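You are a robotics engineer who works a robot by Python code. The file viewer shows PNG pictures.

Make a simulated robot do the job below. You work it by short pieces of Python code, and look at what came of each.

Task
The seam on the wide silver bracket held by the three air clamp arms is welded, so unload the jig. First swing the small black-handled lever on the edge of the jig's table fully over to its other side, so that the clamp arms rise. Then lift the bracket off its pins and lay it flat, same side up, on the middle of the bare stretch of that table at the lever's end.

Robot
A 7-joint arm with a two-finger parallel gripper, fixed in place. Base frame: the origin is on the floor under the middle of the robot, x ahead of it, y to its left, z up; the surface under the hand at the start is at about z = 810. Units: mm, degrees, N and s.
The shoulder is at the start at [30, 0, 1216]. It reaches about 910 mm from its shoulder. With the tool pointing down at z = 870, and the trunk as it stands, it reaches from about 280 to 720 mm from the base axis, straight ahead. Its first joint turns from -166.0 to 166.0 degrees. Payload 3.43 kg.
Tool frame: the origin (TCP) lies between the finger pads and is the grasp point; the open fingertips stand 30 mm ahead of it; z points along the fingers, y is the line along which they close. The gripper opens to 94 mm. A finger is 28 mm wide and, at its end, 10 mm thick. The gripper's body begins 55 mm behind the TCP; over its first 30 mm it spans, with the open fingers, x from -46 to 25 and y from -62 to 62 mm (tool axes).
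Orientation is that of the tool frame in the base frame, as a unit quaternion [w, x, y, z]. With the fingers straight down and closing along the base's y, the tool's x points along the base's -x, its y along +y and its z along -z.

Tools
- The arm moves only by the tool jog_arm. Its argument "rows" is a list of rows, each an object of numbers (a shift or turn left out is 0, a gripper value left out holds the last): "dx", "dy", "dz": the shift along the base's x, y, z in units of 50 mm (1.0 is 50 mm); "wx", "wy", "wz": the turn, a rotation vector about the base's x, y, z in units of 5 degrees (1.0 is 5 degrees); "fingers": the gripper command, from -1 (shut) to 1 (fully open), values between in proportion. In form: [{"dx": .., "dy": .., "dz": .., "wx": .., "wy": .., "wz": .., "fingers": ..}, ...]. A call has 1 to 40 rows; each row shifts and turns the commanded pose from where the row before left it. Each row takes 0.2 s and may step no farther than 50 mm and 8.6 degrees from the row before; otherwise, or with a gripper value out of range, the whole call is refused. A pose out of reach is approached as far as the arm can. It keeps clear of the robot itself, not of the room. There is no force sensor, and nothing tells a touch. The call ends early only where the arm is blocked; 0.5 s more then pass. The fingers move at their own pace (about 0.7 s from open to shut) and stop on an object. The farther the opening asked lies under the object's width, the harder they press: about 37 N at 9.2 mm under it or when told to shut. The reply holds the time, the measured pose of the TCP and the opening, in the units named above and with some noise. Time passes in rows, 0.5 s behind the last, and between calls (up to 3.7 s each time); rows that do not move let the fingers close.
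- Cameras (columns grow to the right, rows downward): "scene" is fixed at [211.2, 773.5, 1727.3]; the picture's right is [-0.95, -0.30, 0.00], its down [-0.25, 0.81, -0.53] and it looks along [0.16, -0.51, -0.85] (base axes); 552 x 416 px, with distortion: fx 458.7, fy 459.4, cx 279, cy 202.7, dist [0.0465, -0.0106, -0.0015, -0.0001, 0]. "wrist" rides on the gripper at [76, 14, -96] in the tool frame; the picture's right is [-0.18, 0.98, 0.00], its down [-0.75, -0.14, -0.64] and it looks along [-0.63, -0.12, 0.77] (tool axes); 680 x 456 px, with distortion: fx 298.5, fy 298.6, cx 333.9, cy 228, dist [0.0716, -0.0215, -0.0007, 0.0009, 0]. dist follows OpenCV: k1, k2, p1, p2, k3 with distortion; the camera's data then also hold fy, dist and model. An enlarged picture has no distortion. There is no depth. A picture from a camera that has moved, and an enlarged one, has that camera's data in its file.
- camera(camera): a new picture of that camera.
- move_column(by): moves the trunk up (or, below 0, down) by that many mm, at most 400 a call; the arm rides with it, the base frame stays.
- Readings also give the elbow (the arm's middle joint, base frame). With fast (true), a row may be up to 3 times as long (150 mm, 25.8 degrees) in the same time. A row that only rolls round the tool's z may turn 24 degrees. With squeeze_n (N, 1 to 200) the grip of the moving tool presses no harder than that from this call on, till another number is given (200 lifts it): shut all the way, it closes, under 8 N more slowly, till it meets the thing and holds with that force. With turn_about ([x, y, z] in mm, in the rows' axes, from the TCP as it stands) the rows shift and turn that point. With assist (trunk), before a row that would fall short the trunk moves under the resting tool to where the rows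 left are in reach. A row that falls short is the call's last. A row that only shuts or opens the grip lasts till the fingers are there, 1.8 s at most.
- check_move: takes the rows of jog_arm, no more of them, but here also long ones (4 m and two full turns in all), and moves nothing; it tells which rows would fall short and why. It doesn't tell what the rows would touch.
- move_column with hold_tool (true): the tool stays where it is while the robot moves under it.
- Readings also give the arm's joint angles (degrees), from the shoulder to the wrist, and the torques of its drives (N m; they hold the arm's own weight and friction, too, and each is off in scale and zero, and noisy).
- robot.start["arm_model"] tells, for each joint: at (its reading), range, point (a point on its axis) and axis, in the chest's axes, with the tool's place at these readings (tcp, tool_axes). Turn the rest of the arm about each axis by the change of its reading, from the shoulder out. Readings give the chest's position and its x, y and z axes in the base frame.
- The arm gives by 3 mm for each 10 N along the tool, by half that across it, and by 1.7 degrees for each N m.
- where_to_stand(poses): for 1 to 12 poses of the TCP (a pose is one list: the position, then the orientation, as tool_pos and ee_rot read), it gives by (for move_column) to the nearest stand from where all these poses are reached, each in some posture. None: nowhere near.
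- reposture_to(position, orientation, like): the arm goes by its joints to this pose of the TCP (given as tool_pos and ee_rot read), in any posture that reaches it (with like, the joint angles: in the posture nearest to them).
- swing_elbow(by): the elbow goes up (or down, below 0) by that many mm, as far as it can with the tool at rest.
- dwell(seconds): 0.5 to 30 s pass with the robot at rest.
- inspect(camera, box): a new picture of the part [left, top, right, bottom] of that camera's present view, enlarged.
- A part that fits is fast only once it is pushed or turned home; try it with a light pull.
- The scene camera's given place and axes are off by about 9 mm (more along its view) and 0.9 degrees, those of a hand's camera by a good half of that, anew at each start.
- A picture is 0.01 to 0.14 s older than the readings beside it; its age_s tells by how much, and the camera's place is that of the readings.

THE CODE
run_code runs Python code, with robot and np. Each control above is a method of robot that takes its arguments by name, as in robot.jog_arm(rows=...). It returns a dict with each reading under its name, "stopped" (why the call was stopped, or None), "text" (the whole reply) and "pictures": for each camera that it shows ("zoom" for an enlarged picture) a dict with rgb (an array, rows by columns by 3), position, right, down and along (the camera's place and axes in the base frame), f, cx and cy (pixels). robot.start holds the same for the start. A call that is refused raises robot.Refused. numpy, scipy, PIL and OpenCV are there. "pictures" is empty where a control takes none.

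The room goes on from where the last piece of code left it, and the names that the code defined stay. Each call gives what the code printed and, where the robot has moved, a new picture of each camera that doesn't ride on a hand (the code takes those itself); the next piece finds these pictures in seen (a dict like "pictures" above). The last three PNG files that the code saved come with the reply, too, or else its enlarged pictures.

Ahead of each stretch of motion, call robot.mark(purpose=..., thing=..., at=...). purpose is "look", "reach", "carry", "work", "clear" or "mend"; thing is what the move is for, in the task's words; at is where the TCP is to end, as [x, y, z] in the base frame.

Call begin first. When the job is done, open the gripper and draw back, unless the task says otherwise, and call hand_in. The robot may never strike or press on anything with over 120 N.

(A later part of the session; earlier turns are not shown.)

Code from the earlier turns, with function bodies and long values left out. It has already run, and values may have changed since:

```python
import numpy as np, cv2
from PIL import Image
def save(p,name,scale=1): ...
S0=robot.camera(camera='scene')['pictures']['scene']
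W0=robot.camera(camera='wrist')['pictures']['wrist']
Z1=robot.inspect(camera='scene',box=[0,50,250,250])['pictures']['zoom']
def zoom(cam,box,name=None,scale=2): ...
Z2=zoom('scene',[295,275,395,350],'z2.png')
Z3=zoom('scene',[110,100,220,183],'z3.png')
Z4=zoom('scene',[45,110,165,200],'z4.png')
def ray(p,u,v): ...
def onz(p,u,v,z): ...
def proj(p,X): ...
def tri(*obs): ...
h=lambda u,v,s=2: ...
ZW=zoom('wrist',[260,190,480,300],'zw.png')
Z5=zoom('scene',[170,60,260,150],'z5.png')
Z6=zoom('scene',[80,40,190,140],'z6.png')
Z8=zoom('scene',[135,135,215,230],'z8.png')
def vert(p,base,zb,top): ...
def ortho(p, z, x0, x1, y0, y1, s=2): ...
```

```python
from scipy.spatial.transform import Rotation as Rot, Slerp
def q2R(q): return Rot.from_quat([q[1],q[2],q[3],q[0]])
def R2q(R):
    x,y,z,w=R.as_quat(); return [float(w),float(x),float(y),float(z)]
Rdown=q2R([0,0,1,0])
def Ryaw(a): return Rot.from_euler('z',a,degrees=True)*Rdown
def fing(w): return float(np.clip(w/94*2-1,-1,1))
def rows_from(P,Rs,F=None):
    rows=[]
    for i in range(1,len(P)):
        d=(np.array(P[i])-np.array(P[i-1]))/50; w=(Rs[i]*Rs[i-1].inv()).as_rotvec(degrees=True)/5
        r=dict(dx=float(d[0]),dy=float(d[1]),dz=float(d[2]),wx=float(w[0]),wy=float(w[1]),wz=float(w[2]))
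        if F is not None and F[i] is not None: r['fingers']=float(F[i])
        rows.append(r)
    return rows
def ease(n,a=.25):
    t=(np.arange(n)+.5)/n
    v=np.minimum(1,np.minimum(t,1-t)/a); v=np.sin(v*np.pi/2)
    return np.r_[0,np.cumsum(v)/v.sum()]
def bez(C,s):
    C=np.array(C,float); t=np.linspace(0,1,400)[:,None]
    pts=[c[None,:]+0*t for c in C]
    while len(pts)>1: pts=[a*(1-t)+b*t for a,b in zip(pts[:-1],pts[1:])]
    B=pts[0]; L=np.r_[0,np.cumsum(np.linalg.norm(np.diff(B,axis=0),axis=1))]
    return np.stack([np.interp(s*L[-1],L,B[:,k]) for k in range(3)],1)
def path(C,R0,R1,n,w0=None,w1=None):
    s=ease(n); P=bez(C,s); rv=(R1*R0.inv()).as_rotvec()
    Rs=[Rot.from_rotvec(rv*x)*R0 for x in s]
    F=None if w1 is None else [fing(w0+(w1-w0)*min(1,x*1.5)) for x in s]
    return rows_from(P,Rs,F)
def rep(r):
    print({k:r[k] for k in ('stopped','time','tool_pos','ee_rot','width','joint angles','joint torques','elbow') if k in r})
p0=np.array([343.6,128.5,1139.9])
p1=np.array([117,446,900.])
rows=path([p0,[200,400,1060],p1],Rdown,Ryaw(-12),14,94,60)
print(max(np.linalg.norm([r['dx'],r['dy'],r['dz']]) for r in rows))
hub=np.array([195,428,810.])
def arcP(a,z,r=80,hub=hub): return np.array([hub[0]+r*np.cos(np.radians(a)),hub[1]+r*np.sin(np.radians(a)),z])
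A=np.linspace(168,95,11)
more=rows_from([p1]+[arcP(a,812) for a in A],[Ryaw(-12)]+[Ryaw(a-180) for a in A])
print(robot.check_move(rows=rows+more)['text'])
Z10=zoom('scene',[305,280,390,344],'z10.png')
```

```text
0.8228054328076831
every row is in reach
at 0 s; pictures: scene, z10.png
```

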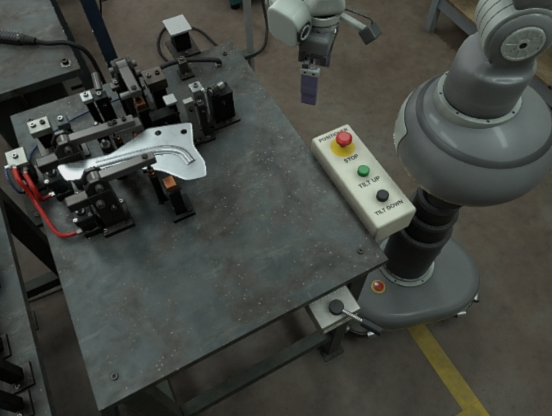

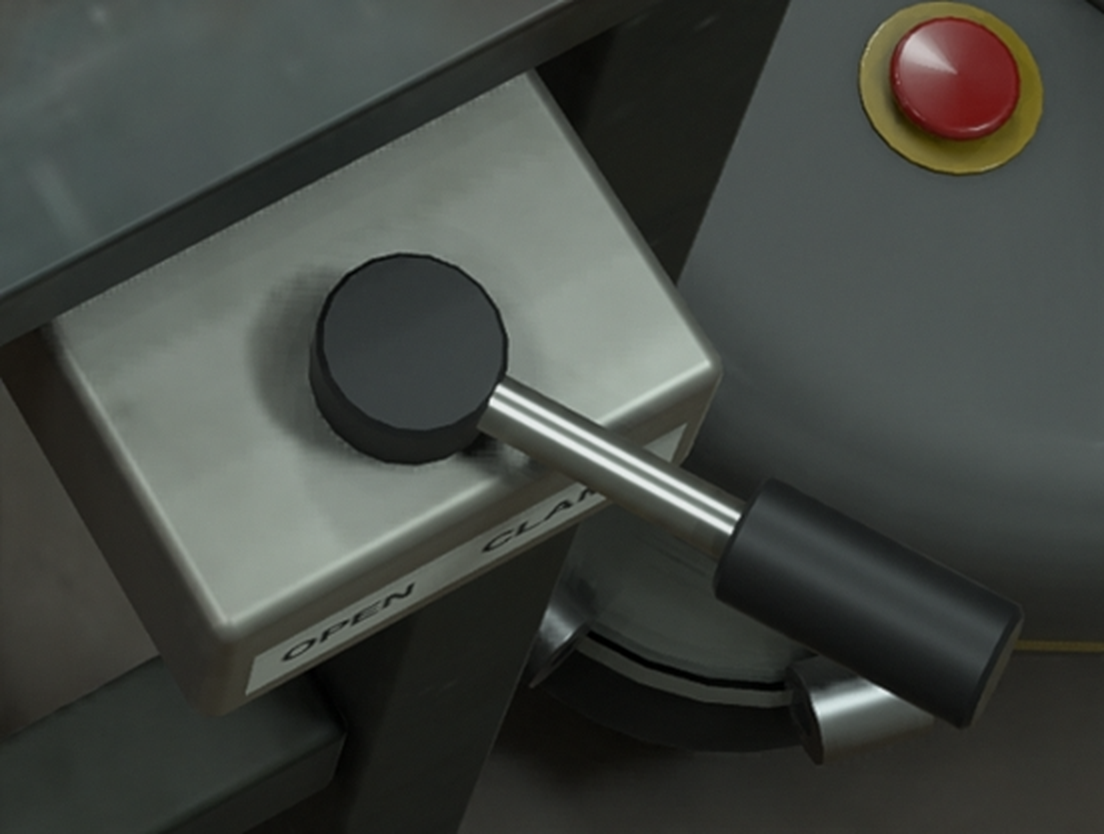

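```python
p1=np.array([118,449,905.]); y1=-14
rows=path([p0,[170,410,1080],p1],Rdown,Ryaw(y1),14,94,60)
robot.mark(purpose='reach',thing='black-handled lever',at=[118,449,815])
r=robot.jog_arm(rows=rows); rep(r)
cur=p1.copy(); curR=Ryaw(y1)
W1=robot.camera(camera='wrist')['pictures']['wrist']; save(W1,'w1.png',2)
print({a:b for a,b in W1.items() if a!='rgb'})
W1z=zoom('wrist',[230,80,470,280],'w1z.png')
r1=r
```

```text
{'stopped': None, 'time': 3.2, 'tool_pos': [118.1, 450.9, 906.9], 'ee_rot': [0.0, 0.12, 0.993, -0.001], 'width': 60.1, 'joint angles': [-74.7, 51.6, 5.4, 108.3, -11.8, 20.7, 102.9], 'joint torques': [-0.69, -26.09, 1.41, -4.4, 0.08, -0.1, 0.01], 'elbow': [107.5, 297.3, 1412.5]}
{'position': array([  47.2,  484.5, 1002.3]), 'right': array([ 0.4,  0.9, -0. ]), 'down': array([ 0.7, -0.3,  0.6]), 'along': array([ 0.6, -0.3, -0.8]), 'f': 298.5, 'cx': 333.9, 'cy': 228.0, 'fy': 298.6, 'dist': array([ 0.1, -0. , -0. ,  0. ,  0. ]), 'model': 'radial', 'age_s': 0.045}
at 3 s; pictures: scene, w1.png, w1z.png
```

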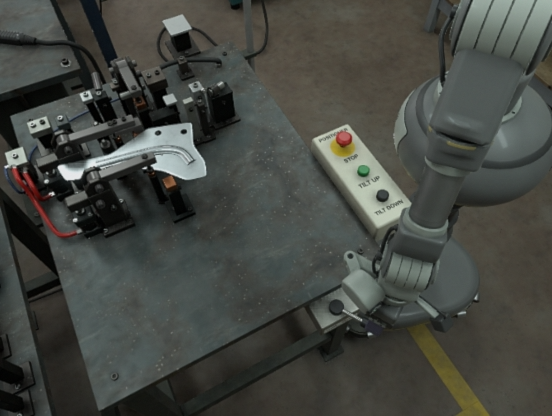

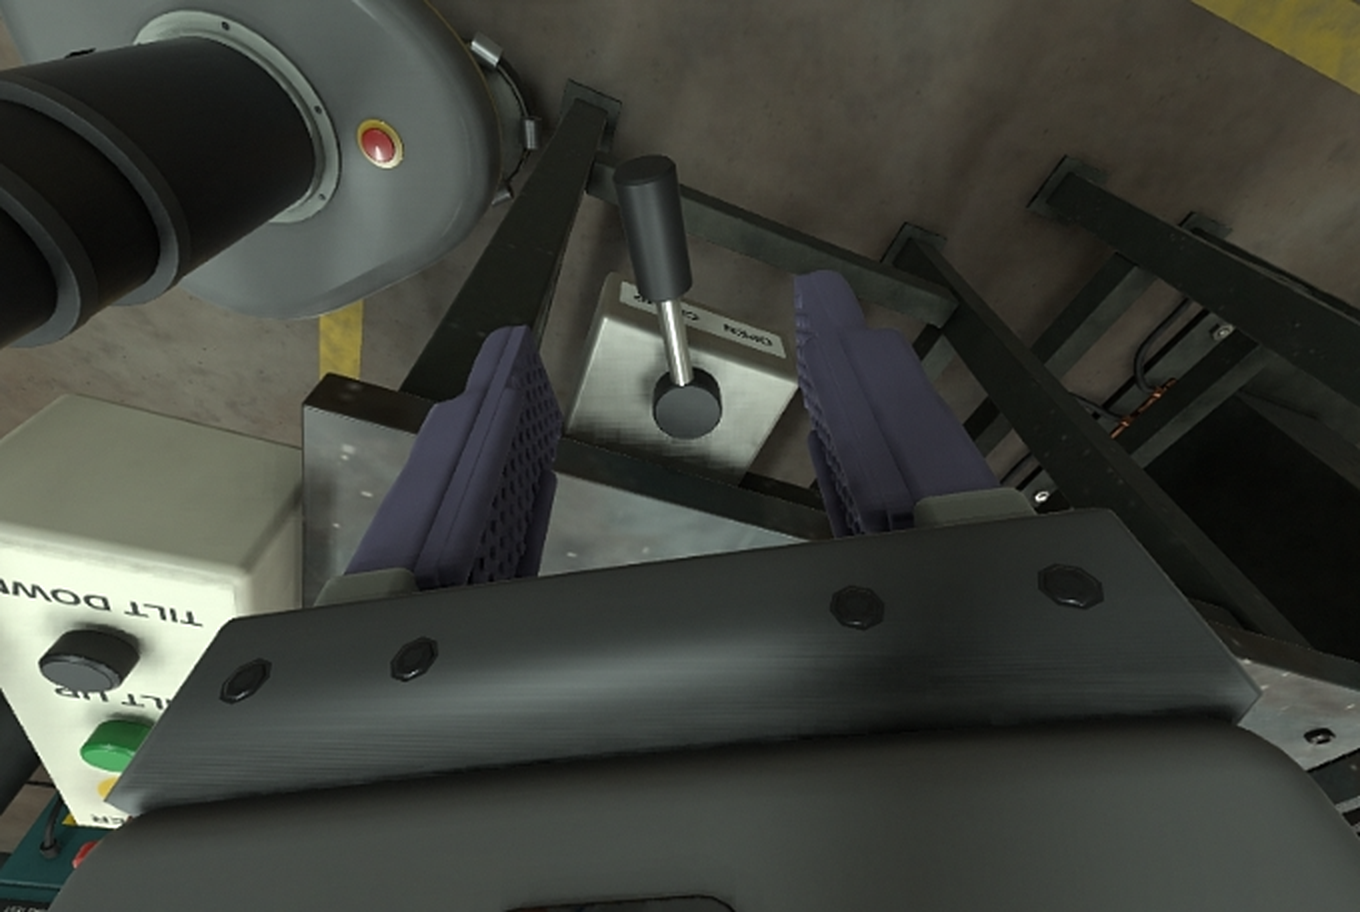

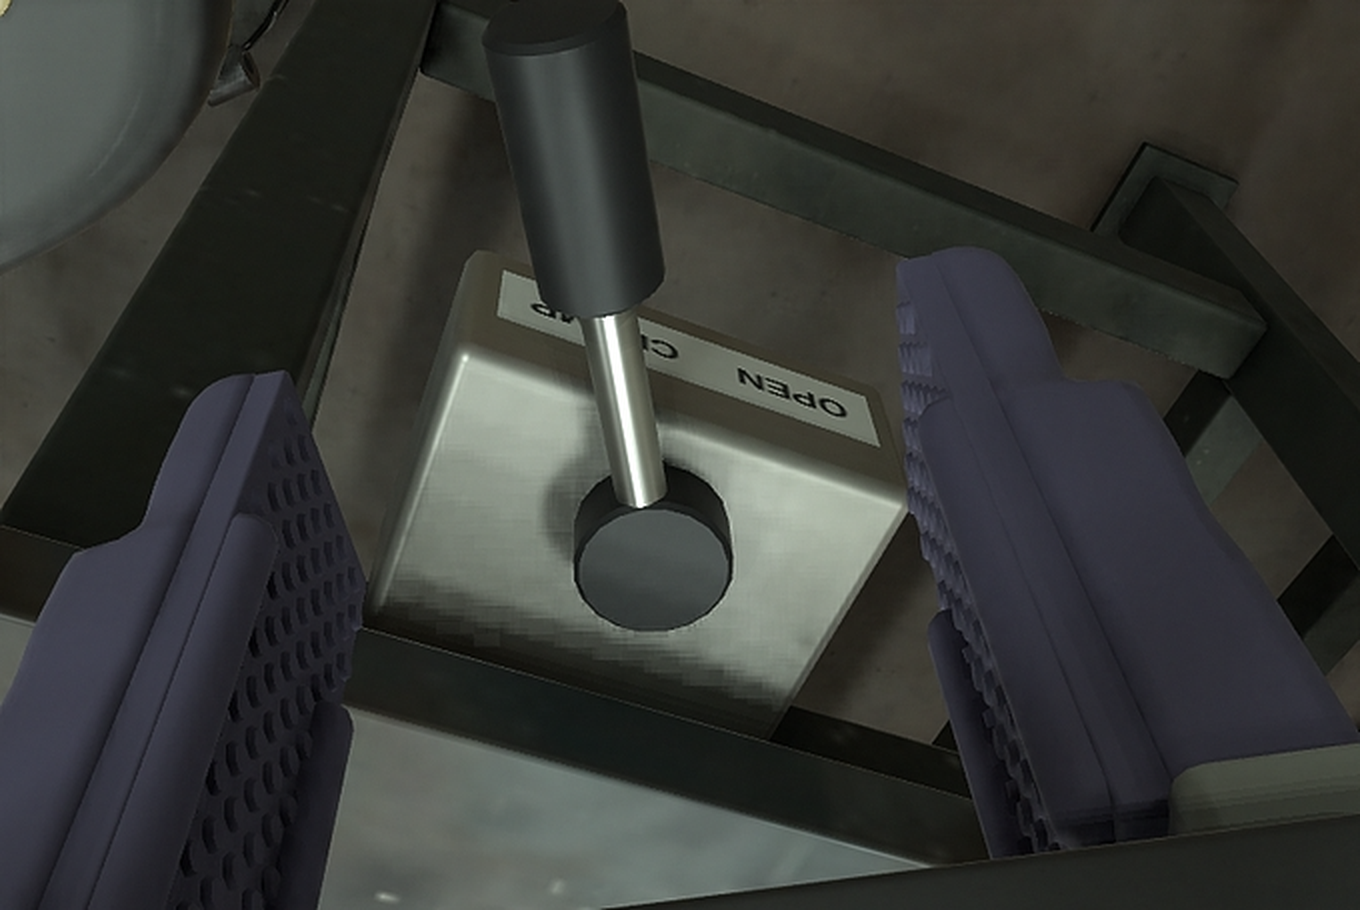

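```python
W1b=robot.camera(camera='wrist')['pictures']['wrist']
print(W1['position'],W1z['position'],W1b['position'])
print('hub top',tri((Z10,*h(412,341)),(W1z,*h(654,569))))
print('handle end',tri((Z10,*h(998,668)),(W1z,*h(554,22))))
print('handle start',tri((Z10,*h(742,538)),(W1z,*h(603,285))))
print('box c1',tri((Z10,*h(712,364)),(W1z,*h(466,354))))
print('box c2',tri((Z10,*h(226,628)),(W1z,*h(903,505))))
print('label',tri((Z10,*h(245,695)),(W1z,*h(866,398))),tri((Z10,*h(252,657)),(W1z,*h(880,447))))
print('table corner',tri((S0,*h(775,520)),(W1,*h(303,404))))
print('estop base',tri((Z10,*h(957,75)),(W1,*h(376,146))))
print('tilt down',tri((S0,*h(765,390)),(W1,*h(80,672))))
Z11=zoom('scene',[320,260,440,350],'z11.png')
```

```text
[  47.2  484.5 1002.3] [  47.2  484.5 1002.3] [  47.2  484.5 1002.3]
hub top (array([193.8, 423.6, 784.8]), [3.8, 3.8])
handle end (array([ 93.6, 452.6, 800.9]), [3.3, 3.3])
handle start (array([135.5, 440.2, 788.4]), [3.3, 3.3])
box c1 (array([145.2, 406.5, 768.1]), [4.0, 4.0])
box c2 (array([210.4, 472.4, 769.4]), [2.9, 2.9])
label (array([204.4, 471.6, 735.3]), [3.0, 3.0]) (array([205. , 471.4, 754.9]), [3.1, 3.1])
table corner (array([114. , 290.4, 800.6]), [1.3, 1.3])
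estop base (array([ 68.3, 116.8, 267.6]), [3.2, 3.2])
tilt down (array([159.1, 166.4, 861.9]), [0.0, 0.0])
at 3 s; pictures: z11.png
```

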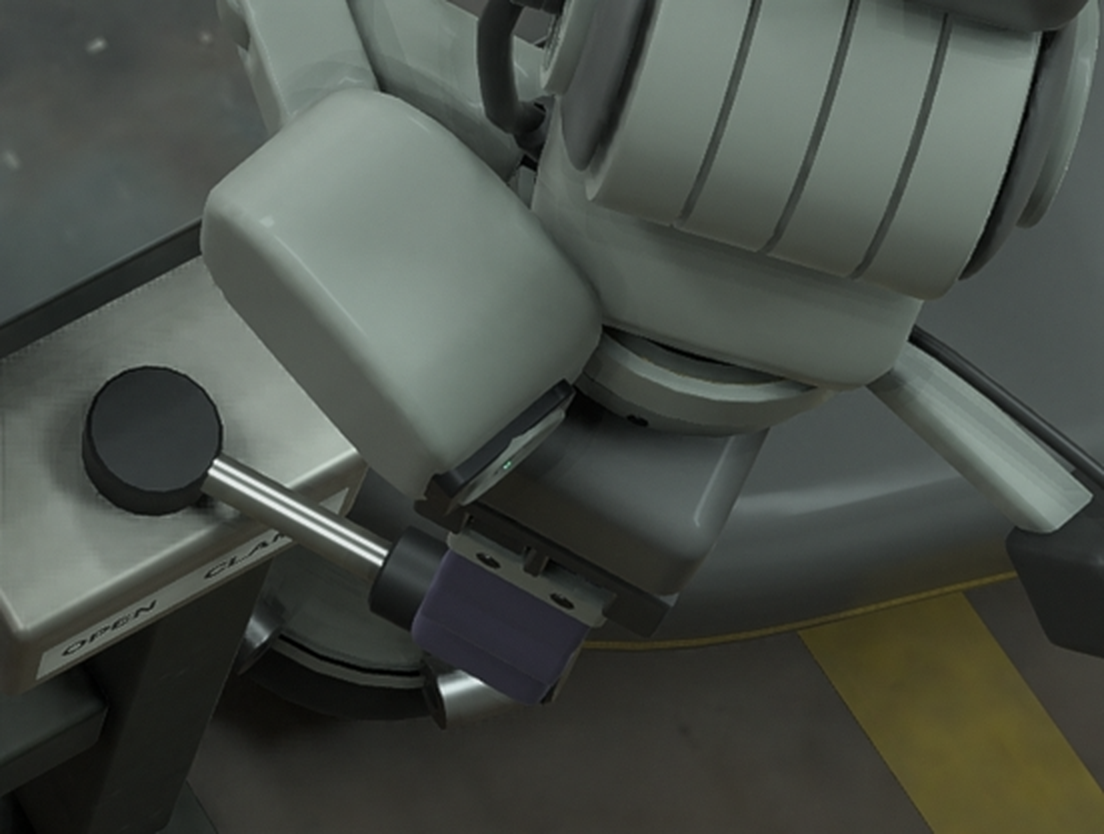

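```python
Fa=zoom('wrist',[215,150,305,240],'fa.png')
Fb=zoom('wrist',[370,120,470,220],'fb.png')
def crop(p,box,s):
    l,t,r_,b=box
    return np.array(Image.fromarray(p['rgb'][t:b,l:r_]).resize(((r_-l)*s,(b-t)*s),Image.BICUBIC))
Image.fromarray(np.hstack([crop(W0,(190,155,270,255),8),crop(W0,(420,115,500,215),8)])).save('f0.png')
```

```text
at 3 s; pictures: fa.png, fb.png, f0.png
```

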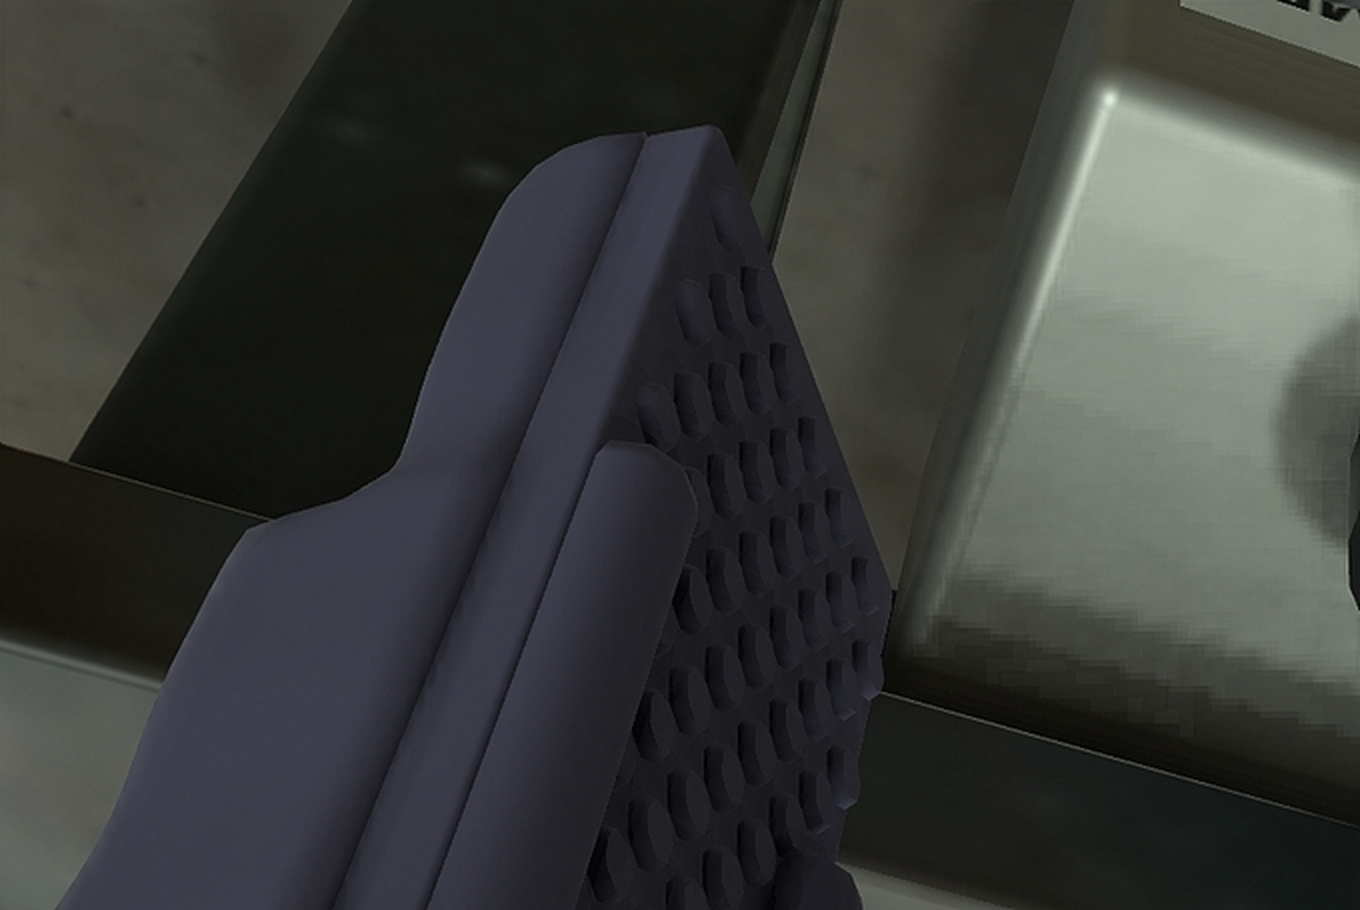

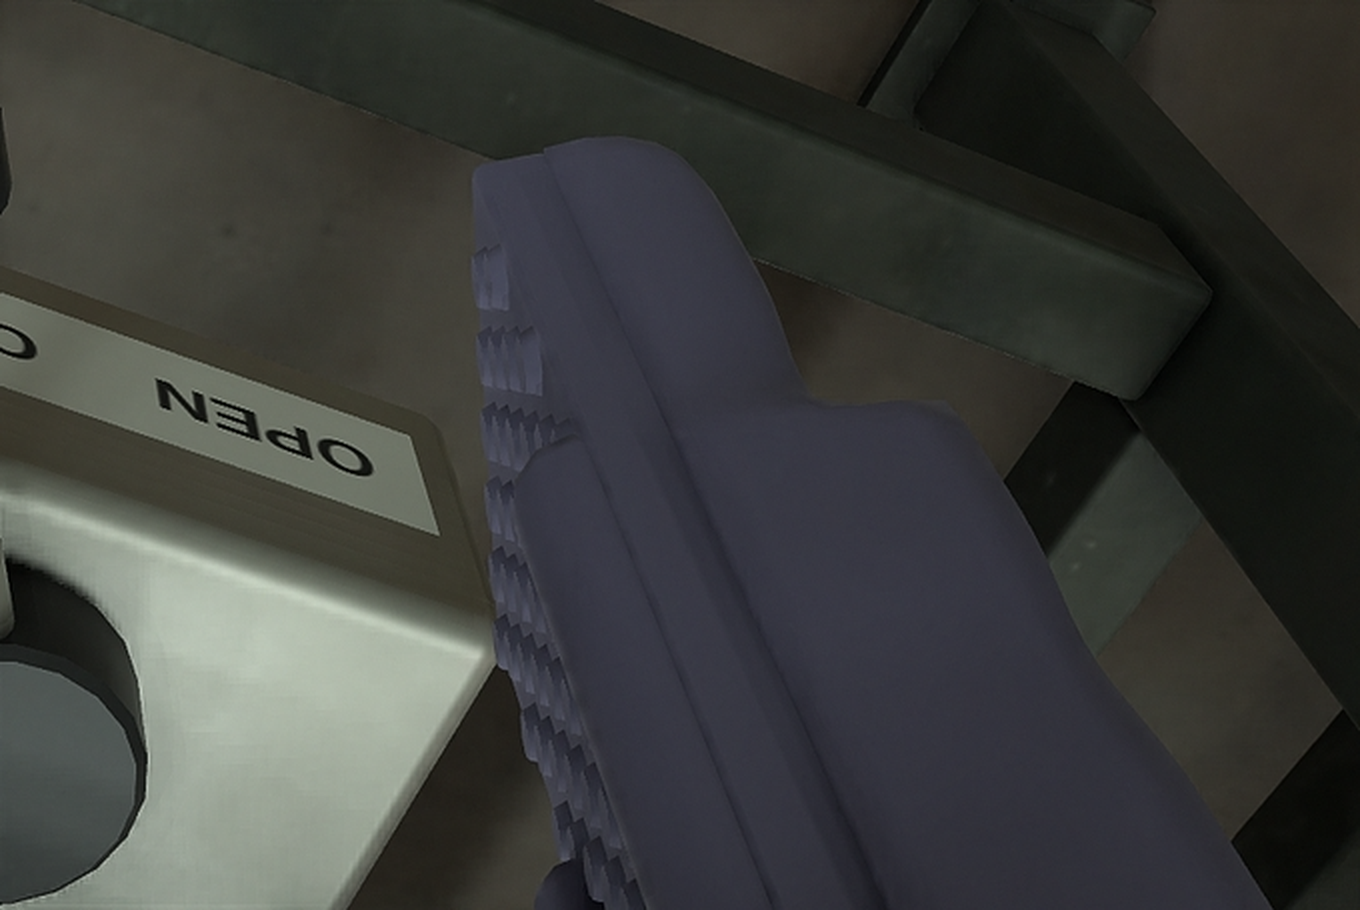

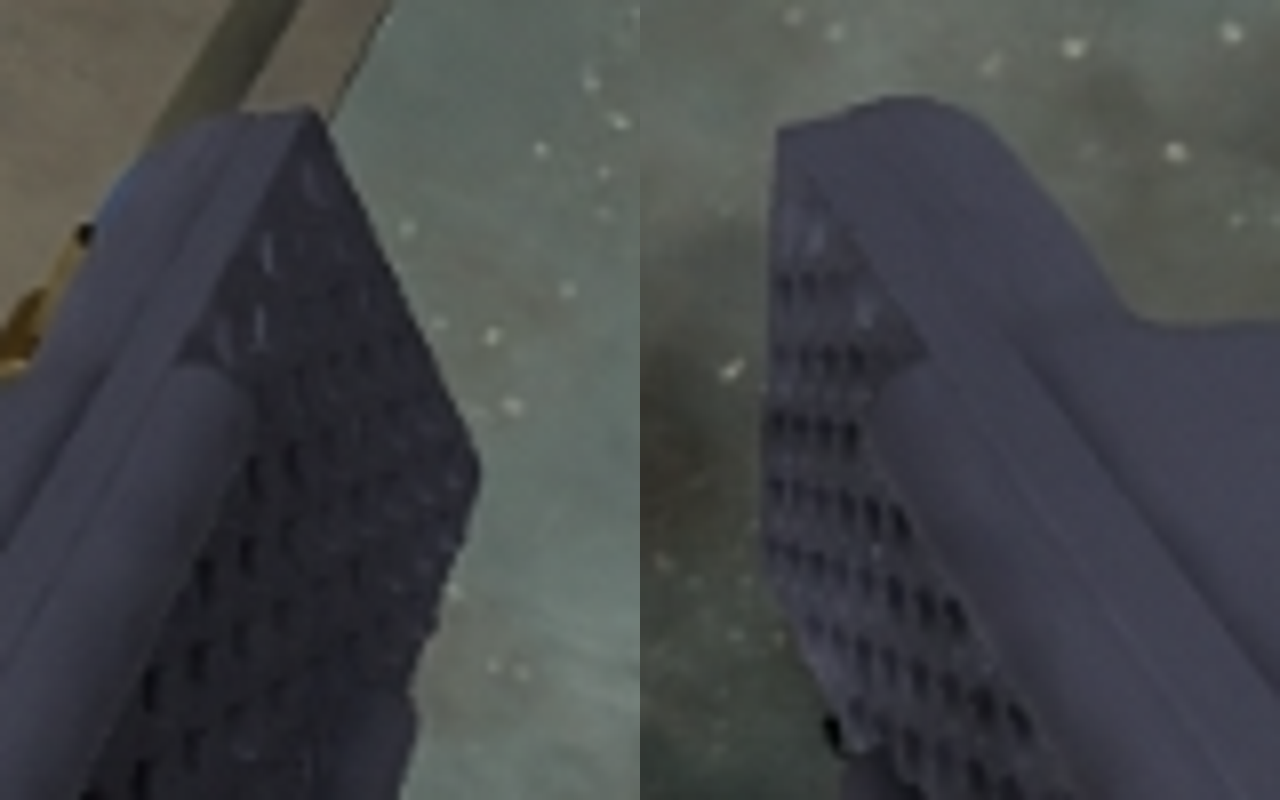

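```python
from scipy.optimize import least_squares
def axes(p): return np.array([p['right'],p['down'],p['along']],float)
def ncoord(p,u,v):
    o,d=ray(p,u,v); c=axes(p)@d; return c[:2]/c[2]
def isw(p): return np.linalg.norm(np.array(p['position'])-np.array(S0['position']))>5
NomW=dict(position=np.array([76.,14.3,-96.3]),right=np.array([-0.1847,0.9828,0.0011]),down=np.array([-0.754,-0.1411,-0.6415]),along=np.array([-0.6303,-0.1194,0.7671]))
def corr(p,c):
    A=axes(p); q=dict(p)
    q['position']=np.array(p['position'])+c[:3]@A
    A2=Rot.from_rotvec(c[3:6],degrees=True).as_matrix()@A
    q['right'],q['down'],q['along']=A2
    return q
c8=lambda u,v,l,t:(l+(u+.5)/8-.5,t+(v+.5)/8-.5)
FING=[(ncoord(W0,*c8(315,105,190,155)),1,-1,94.),(ncoord(W0,*c8(484,468,190,155)),-1,-1,94.),
      (ncoord(W0,*c8(777-640,129,420,115)),1,1,94.),(ncoord(W0,*c8(762-640,572,420,115)),-1,1,94.),
      (ncoord(Fa,*h(716,123)),1,-1,60.1),(ncoord(Fa,*h(893,592)),-1,-1,60.1),(ncoord(Fb,*h(472,167)),1,1,60.1)]
PTS={
 'hub':[(Z10,412,341),(W1z,654,569)],
 'hend':[(Z10,998,668),(W1z,554,22)],
 'boxc1':[(Z10,712,364),(W1z,466,354)],
 'boxc2':[(Z10,226,628),(W1z,903,505)],
 'lab1':[(Z10,245,695),(W1z,866,398)],
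 'lab2':[(Z10,252,657),(W1z,880,447)],
 'lab3':[(Z10,686,423),(W1z,497,316)],
 'tcorner':[(S0,775,520),(W1,303,404)],
 'estopb':[(Z10,957,75),(W1,376,146)],
 'tiltdown':[(S0,765,390),(W1,80,672)],
 'ribc':[(Z3,861,598),(ZW,1165,420)],
 'plc':[(Z5,790,545),(ZW,194,240)],
 'b1':[(Z5,663,556),(ZW,288,327)],
 'b2':[(Z5,495,704),(ZW,522,362)],
 'b3':[(Z5,399,733),(ZW,593,407)],
 'blk':[(Z5,709,290),(ZW,155,513)],
 'sets':[(Z5,533,232),(ZW,271,692)],
 'estop':[(S0,687,275),(W0,480,10)],
}
SAMEZ=[['boxc1','boxc2'],['lab2','lab3'],['b1','b2','b3']]
DZ=[]
def BA(verbose=True):
    names=list(PTS); obs=[]; keys=[]
    for i,n in enumerate(names):
        for p,u,v in PTS[n]:
            k=tuple(np.round(p['position'],1)) if isw(p) else None
            if k is not None and k not in keys: keys.append(k)
            sig=max(1.0/p['f'],0.0006)*(2 if n in('hend','estopb','estop','tiltdown') else 1)
            obs.append((i,p,ncoord(p,*h(u,v)),None if k is None else keys.index(k),sig))
    X0=np.array([tri(*[(p,*h(u,v)) for p,u,v in PTS[n]])[0] for n in names])
    nk=len(keys)
    def res(x):
        cs,cw,f=x[:6],x[6:12],x[12:15]; ck=x[15:15+6*nk].reshape(nk,6); X=x[15+6*nk:].reshape(-1,3)
        R=[cs[:3]/[4,4,7],cs[3:]/.55,cw[:3]/3,cw[3:]/.33,[(f[0]-13.5)/1,f[1]/1,(f[2]-30)/1],(ck[:,:3]/.7).ravel(),(ck[:,3:]/.08).ravel()]
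        cache={}
        for i,p,nc,k,sig in obs:
            if k not in cache:
                q=corr(p,cs if k is None else cw+ck[k]); cache[k]=(axes(q),q['position'])
            A,o=cache[k]; c=A@(X[i]-o); R.append((c[:2]/c[2]-nc)/sig)
        q=corr(NomW,cw)
        for nc,sx,sy,w in FING:
            c=axes(q)@(np.array([sx*f[0],sy*(w/2+f[1]),f[2]])-q['position']); R.append((c[:2]/c[2]-nc)/.003)
        for g in SAMEZ:
            z=np.array([X[names.index(n),2] for n in g]); R.append((z-z.mean())/.4)
        return np.concatenate([np.ravel(a) for a in R])
    x0=np.r_[np.zeros(12),13.5,0,30,np.zeros(6*nk),X0.ravel()]
    s=least_squares(res,x0,loss='soft_l1',f_scale=2)
    x=s.x; cov=np.linalg.pinv(s.jac.T@s.jac); sd=np.sqrt(np.diag(cov))
    X=x[15+6*nk:].reshape(-1,3); SD=sd[15+6*nk:].reshape(-1,3)
    out=dict(cs=x[:6],cw=x[6:12],f=x[12:15],ck={k:x[15+6*j:21+6*j] for j,k in enumerate(keys)},X=dict(zip(names,X)))
    if verbose:
        with np.printoptions(precision=2): print('cost',s.cost,'cs',x[:6],'cw',x[6:12],'f',x[12:15]); print('maxres',np.abs(s.fun).max())
        for n,a,b in zip(names,X,SD): print(n,a,b)
    return out
B=BA()
def C(p):
    if not isw(p): return corr(p,B['cs'])
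    return corr(p,B['cw']+B['ck'].get(tuple(np.round(p['position'],1)),0))
```

```text
cost 6.059118653528118 cs [-1.37  2.06 -8.06  0.    0.26 -0.4 ] cw [-0.32  2.95  2.41 -0.05 -0.18  0.06] f [13.69  0.43 30.05]
maxres 1.1507456659367108
hub [199.3 424.9 779.9] [1.7 1.2 2.7]
hend [ 98.2 452.2 787.6] [1.5 1.3 4.8]
boxc1 [150.1 407.5 762.4] [1.5 1.2 2.8]
boxc2 [217.  473.8 762.4] [1.8 1.2 2.7]
lab1 [211.2 472.9 726.5] [1.8 1.2 2.9]
lab2 [211.6 472.8 747.3] [1.8 1.2 2.9]
lab3 [151.5 412.5 747.4] [1.5 1.3 2.9]
tcorner [116.3 297.4 807.5] [2.  4.3 5. ]
estopb [ 74.2 119.4 262.2] [ 4.3 18.5 40.3]
tiltdown [161.  172.5 864.7] [3.  7.  4.3]
ribc [574.1 246.1 927.5] [2.5 1.7 3. ]
plc [563.6  12.4 816.2] [3.6 2.9 5.1]
b1 [594.   32.2 822.5] [3.5 2.6 4.4]
b2 [619.3  96.2 822.5] [3.5 2.3 4.3]
b3 [640.5 113.9 822.5] [3.5 2.3 4.3]
blk [581.    7.5 905.9] [3.9 2.6 4.4]
sets [618.3  30.1 936.3] [3.9 2.3 3.9]
estop [280.   51.4 882.8] [ 2.2  4.2 11.3]
at 3 s; pictures: none, as the robot has not moved
```

```python
def T(*obs): return tri(*[(C(p),*h(u,v)) for p,u,v in obs])
print(T((Z10,742,538),(W1z,603,285)))
# axis of the lever from both views' centre lines
def plane(p,a,b):
    o,d1=ray(C(p),*h(*a)); _,d2=ray(C(p),*h(*b)); n=np.cross(d1,d2); return o,n/np.linalg.norm(n)
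o1,n1=plane(Z10,(495,402),(998,668)); o2,n2=plane(W1z,(641,485),(554,24))
d=np.cross(n1,n2); d/=np.linalg.norm(d); d*=-np.sign(d[0])
hubp=B['X']['hub']
P=np.linalg.solve(np.array([n1,n2,[d[0],d[1],0]]),[n1@o1,n2@o2,d[:2]@hubp[:2]])
print(P,np.degrees(np.arctan2(d[1],d[0])),np.degrees(np.arcsin(d[2])))
def draw(p,pts,name,s=2,closed=False):
    im=np.array(Image.fromarray(p['rgb']).resize((p['rgb'].shape[1]*s,p['rgb'].shape[0]*s),Image.LANCZOS))
    for pl in pts:
        uv=(proj(C(p),pl)+.5)*s-.5
        cv2.polylines(im,[np.round(uv*8).astype(np.int32)],closed,(255,0,0),1,cv2.LINE_AA,3)
    Image.fromarray(im).save(name)
def circ(c,ax,r):
    a=np.cross(ax,[0.3,0.1,1]);a/=np.linalg.norm(a);b=np.cross(ax,a);t=np.linspace(0,2*np.pi,40)[:,None]
    return c+r*(np.cos(t)*a+np.sin(t)*b)
M=[circ(P+d*105,d,10),circ(P+d*60,d,10),np.array([P,P+d*105]),circ(hubp,np.array([0,0,1.]),16)]
draw(Z10,M,'m1.png');draw(W1z,M,'m2.png')
print(P+d*82)
```

```text
(array([140.7, 440.8, 780.4]), [0.3, 0.3])
[199.4 425.2 774.8] 165.13700765153305 6.66889631298318
[120.6 446.1 784.3]
at 3 s; pictures: m1.png, m2.png
```

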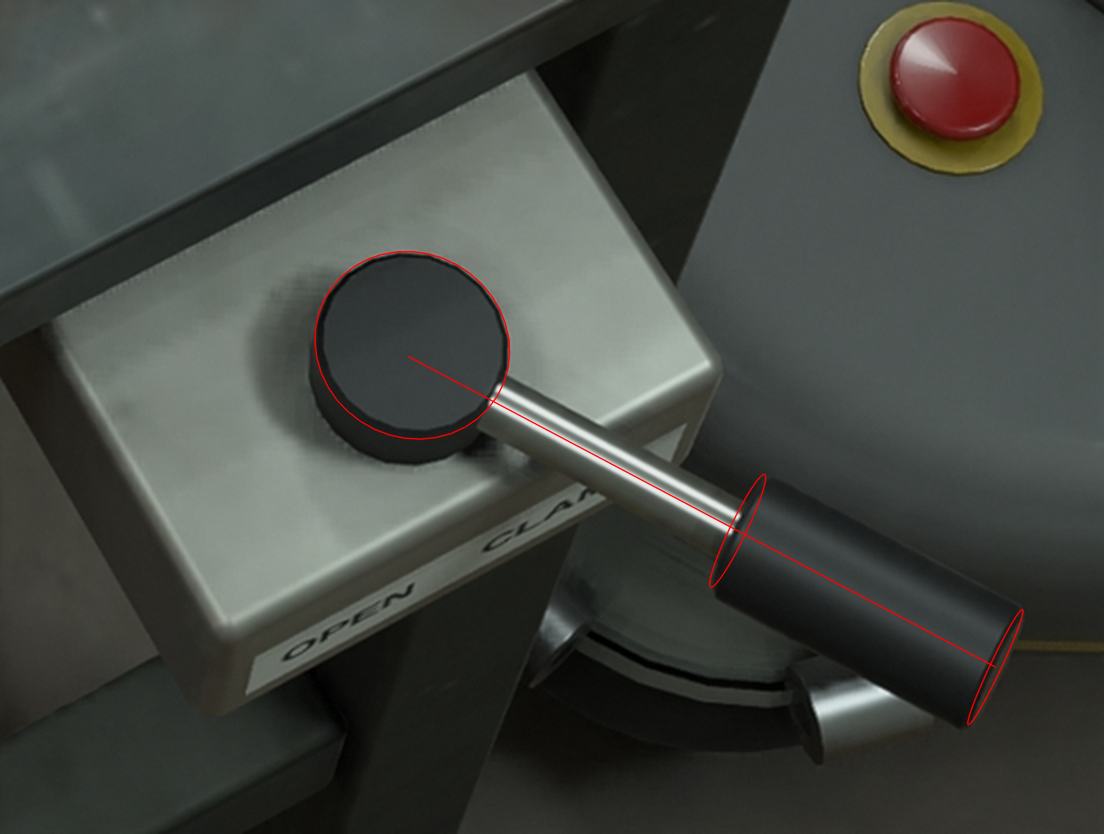

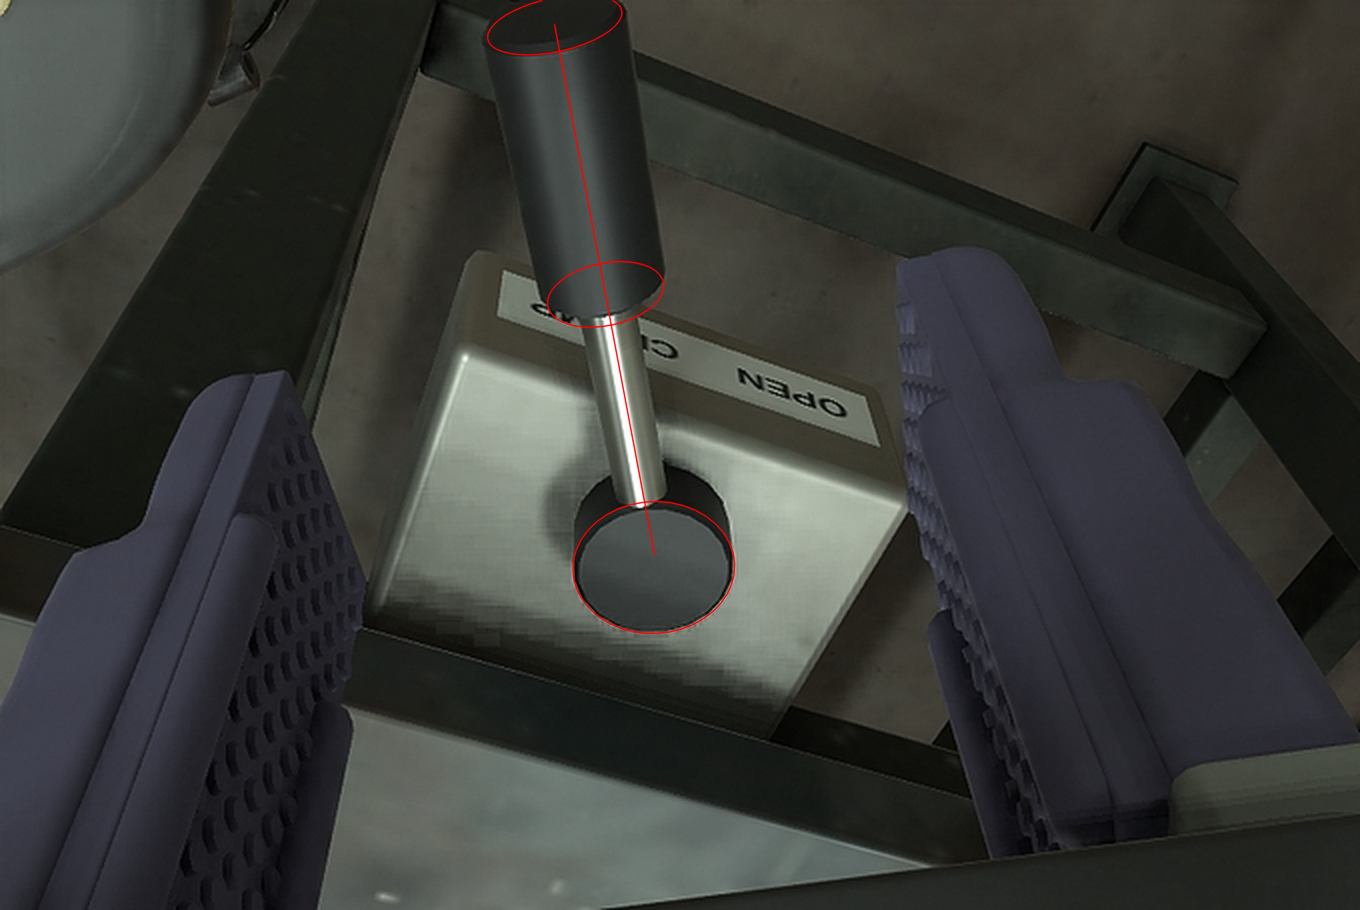

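```python
g=np.array([118.2,446.0,798.]); yg=-15
rows=path([cur,g],curR,Ryaw(yg),6,60,44)+[dict(fingers=-1.)]
robot.mark(purpose='reach',thing='black-handled lever',at=g.tolist())
r=robot.jog_arm(rows=rows,squeeze_n=25); rep(r)
cur=g.copy(); curR=Ryaw(yg)
W2=robot.camera(camera='wrist')['pictures']['wrist']; save(W2,'w2.png',2)
r2=r
```

```text
{'stopped': None, 'time': 6.1, 'tool_pos': [118.4, 447.3, 797.3], 'ee_rot': [0.001, 0.132, 0.991, -0.001], 'width': 21.9, 'joint angles': [-76.8, 66.9, 2.4, 101.3, -10.6, 12.1, 103.3], 'joint torques': [-0.71, -27.09, 1.27, -4.3, -0.12, -0.14, -0.38], 'elbow': [106.8, 341.0, 1324.6]}
at 6 s; pictures: scene, w2.png
```

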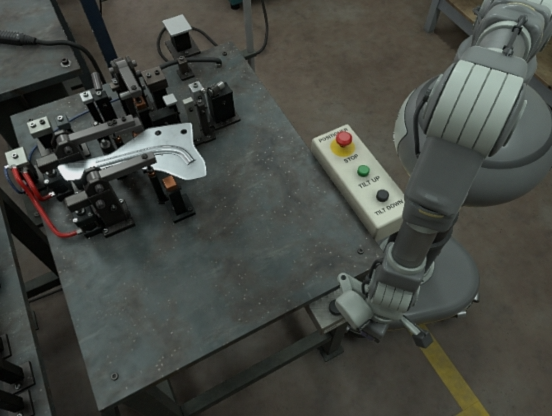

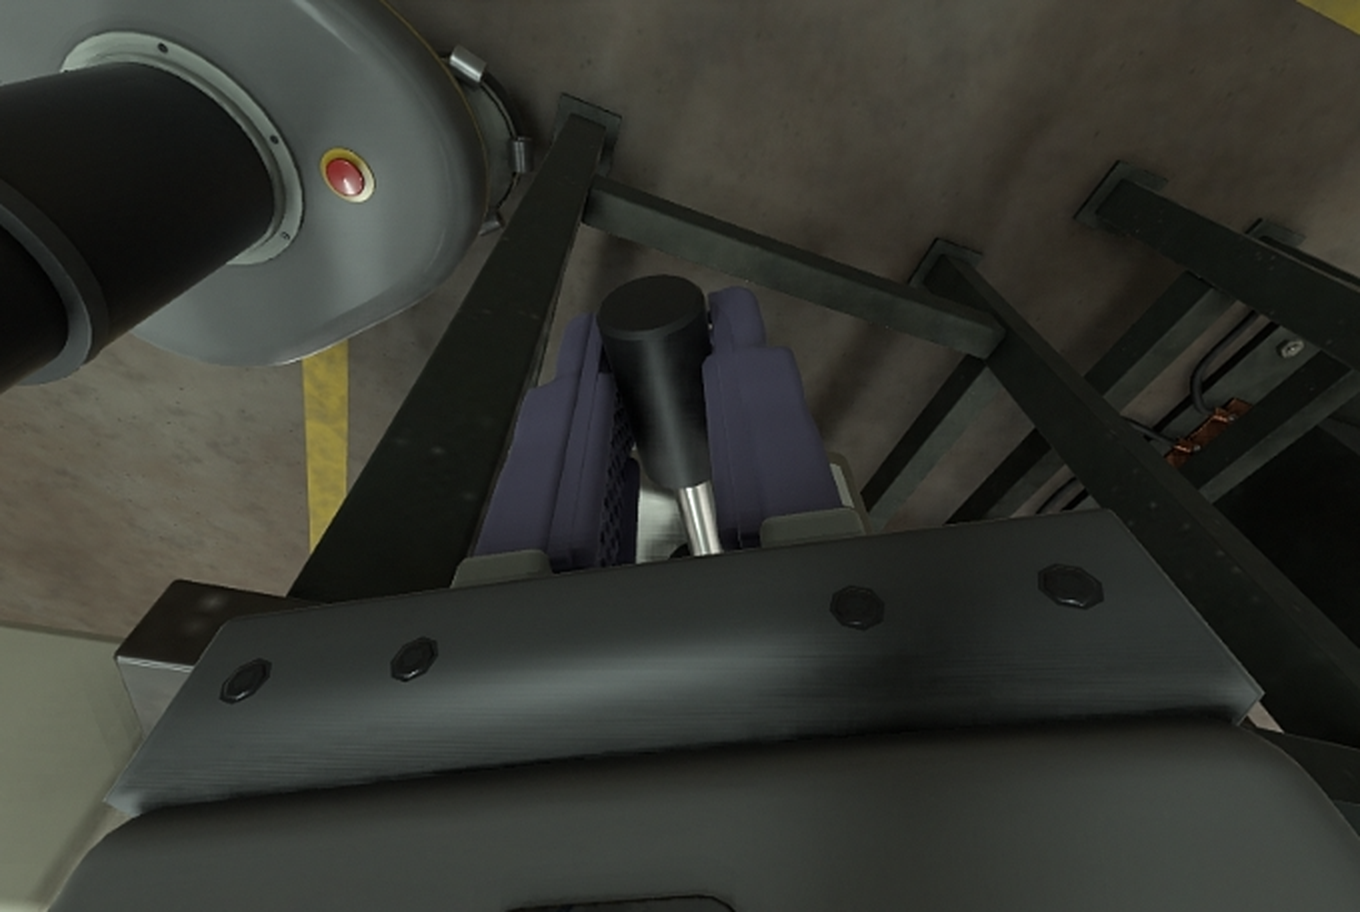

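```python
hubv=np.array([199.4-118.3,425.1-446.6,0.])
tot=-62.
s=ease(11); rows=[dict(wz=float(tot*x/5)) for x in np.diff(s)]
end=cur+hubv-Rot.from_euler('z',tot,degrees=True).apply(hubv)
print(end,max(abs(r['wz']) for r in rows))
robot.mark(purpose='work',thing='black-handled lever',at=end.tolist())
r=robot.jog_arm(rows=rows,turn_about=hubv.tolist()); rep(r)
cur=end.copy(); curR=Ryaw(yg+tot)
W3=robot.camera(camera='wrist')['pictures']['wrist']; save(W3,'w3.png',2)
Z12=zoom('scene',[0,30,250,240],'z12.png')
r3=r
print(np.degrees(2*np.arctan2(r['ee_rot'][1],r['ee_rot'][2])))
```

```text
[180.2 506.2 798. ] 1.3694685810049774
{'stopped': None, 'time': 8.6, 'tool_pos': [175.9, 504.5, 798.0], 'ee_rot': [0.001, 0.615, 0.789, -0.003], 'width': 22.1, 'joint angles': [-77.2, 71.8, -4.9, 84.7, 11.6, 24.4, 140.9], 'joint torques': [2.25, -33.88, -3.39, -11.4, 0.53, -1.62, 1.09], 'elbow': [110.2, 349.0, 1294.2]}
75.87052649919478
at 9 s; pictures: scene, w3.png, z12.png
```

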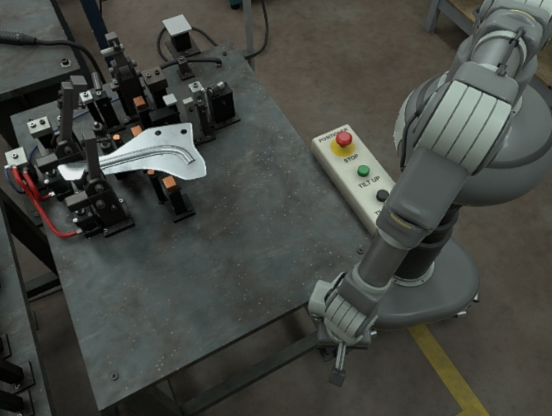

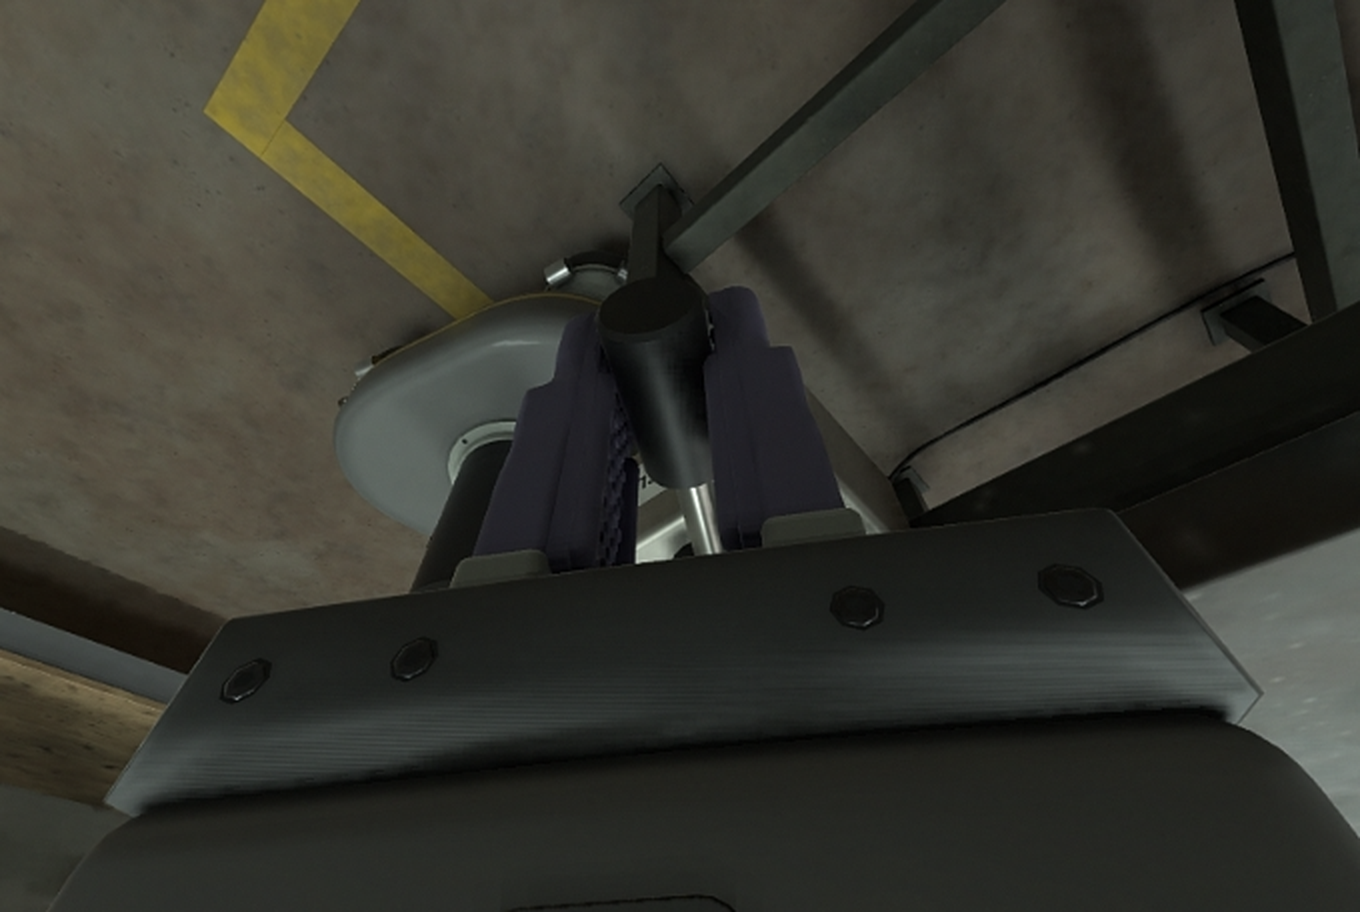

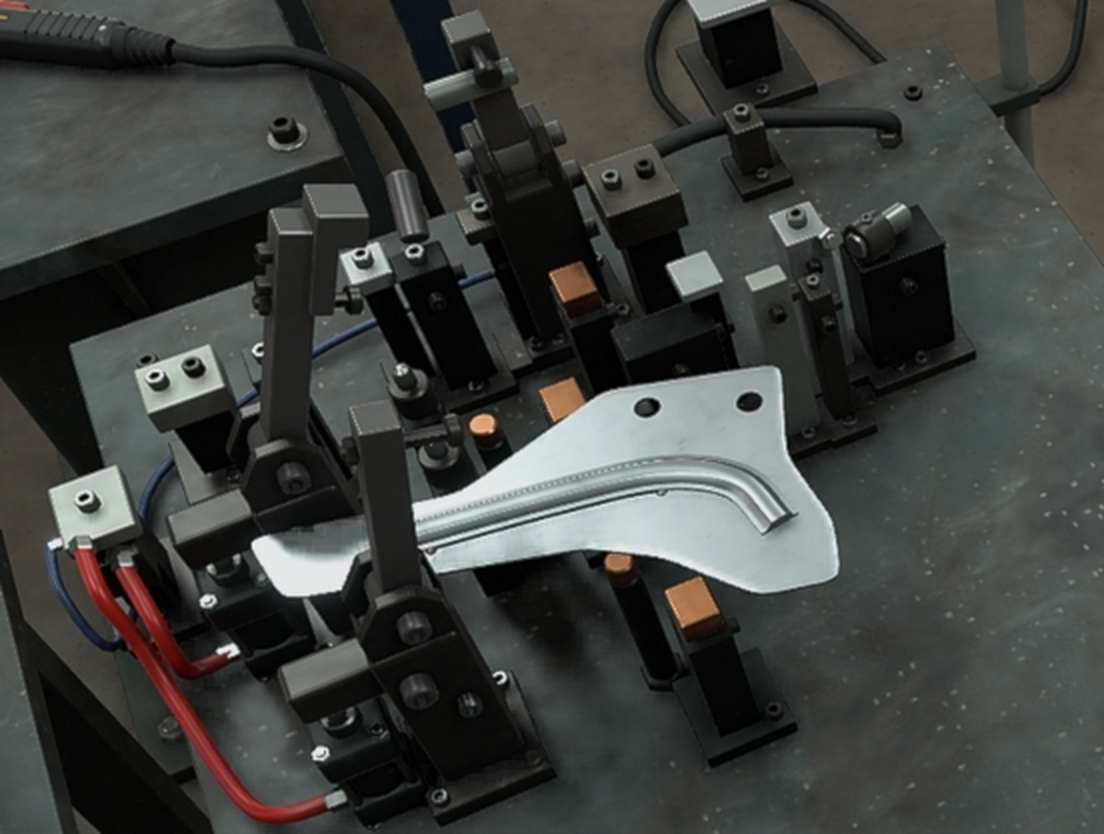

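```python
r=robot.camera(camera='wrist'); print(r['text']); 
W3b=r['pictures']['wrist']; print(W3b['position'],W3['position'])
Z13=zoom('scene',[105,105,215,188],'z13.png')
Z14=zoom('scene',[45,115,155,198],'z14.png')
S1=robot.camera(camera='scene')['pictures']['scene']
Image.fromarray(ortho(C(Z12),925,500,900,100,450,3)).save('o3.png')
```

```text
taken
[171.8 583.7 893.6] [171.8 583.7 893.6]
at 9 s; pictures: z13.png, z14.png, o3.png
```

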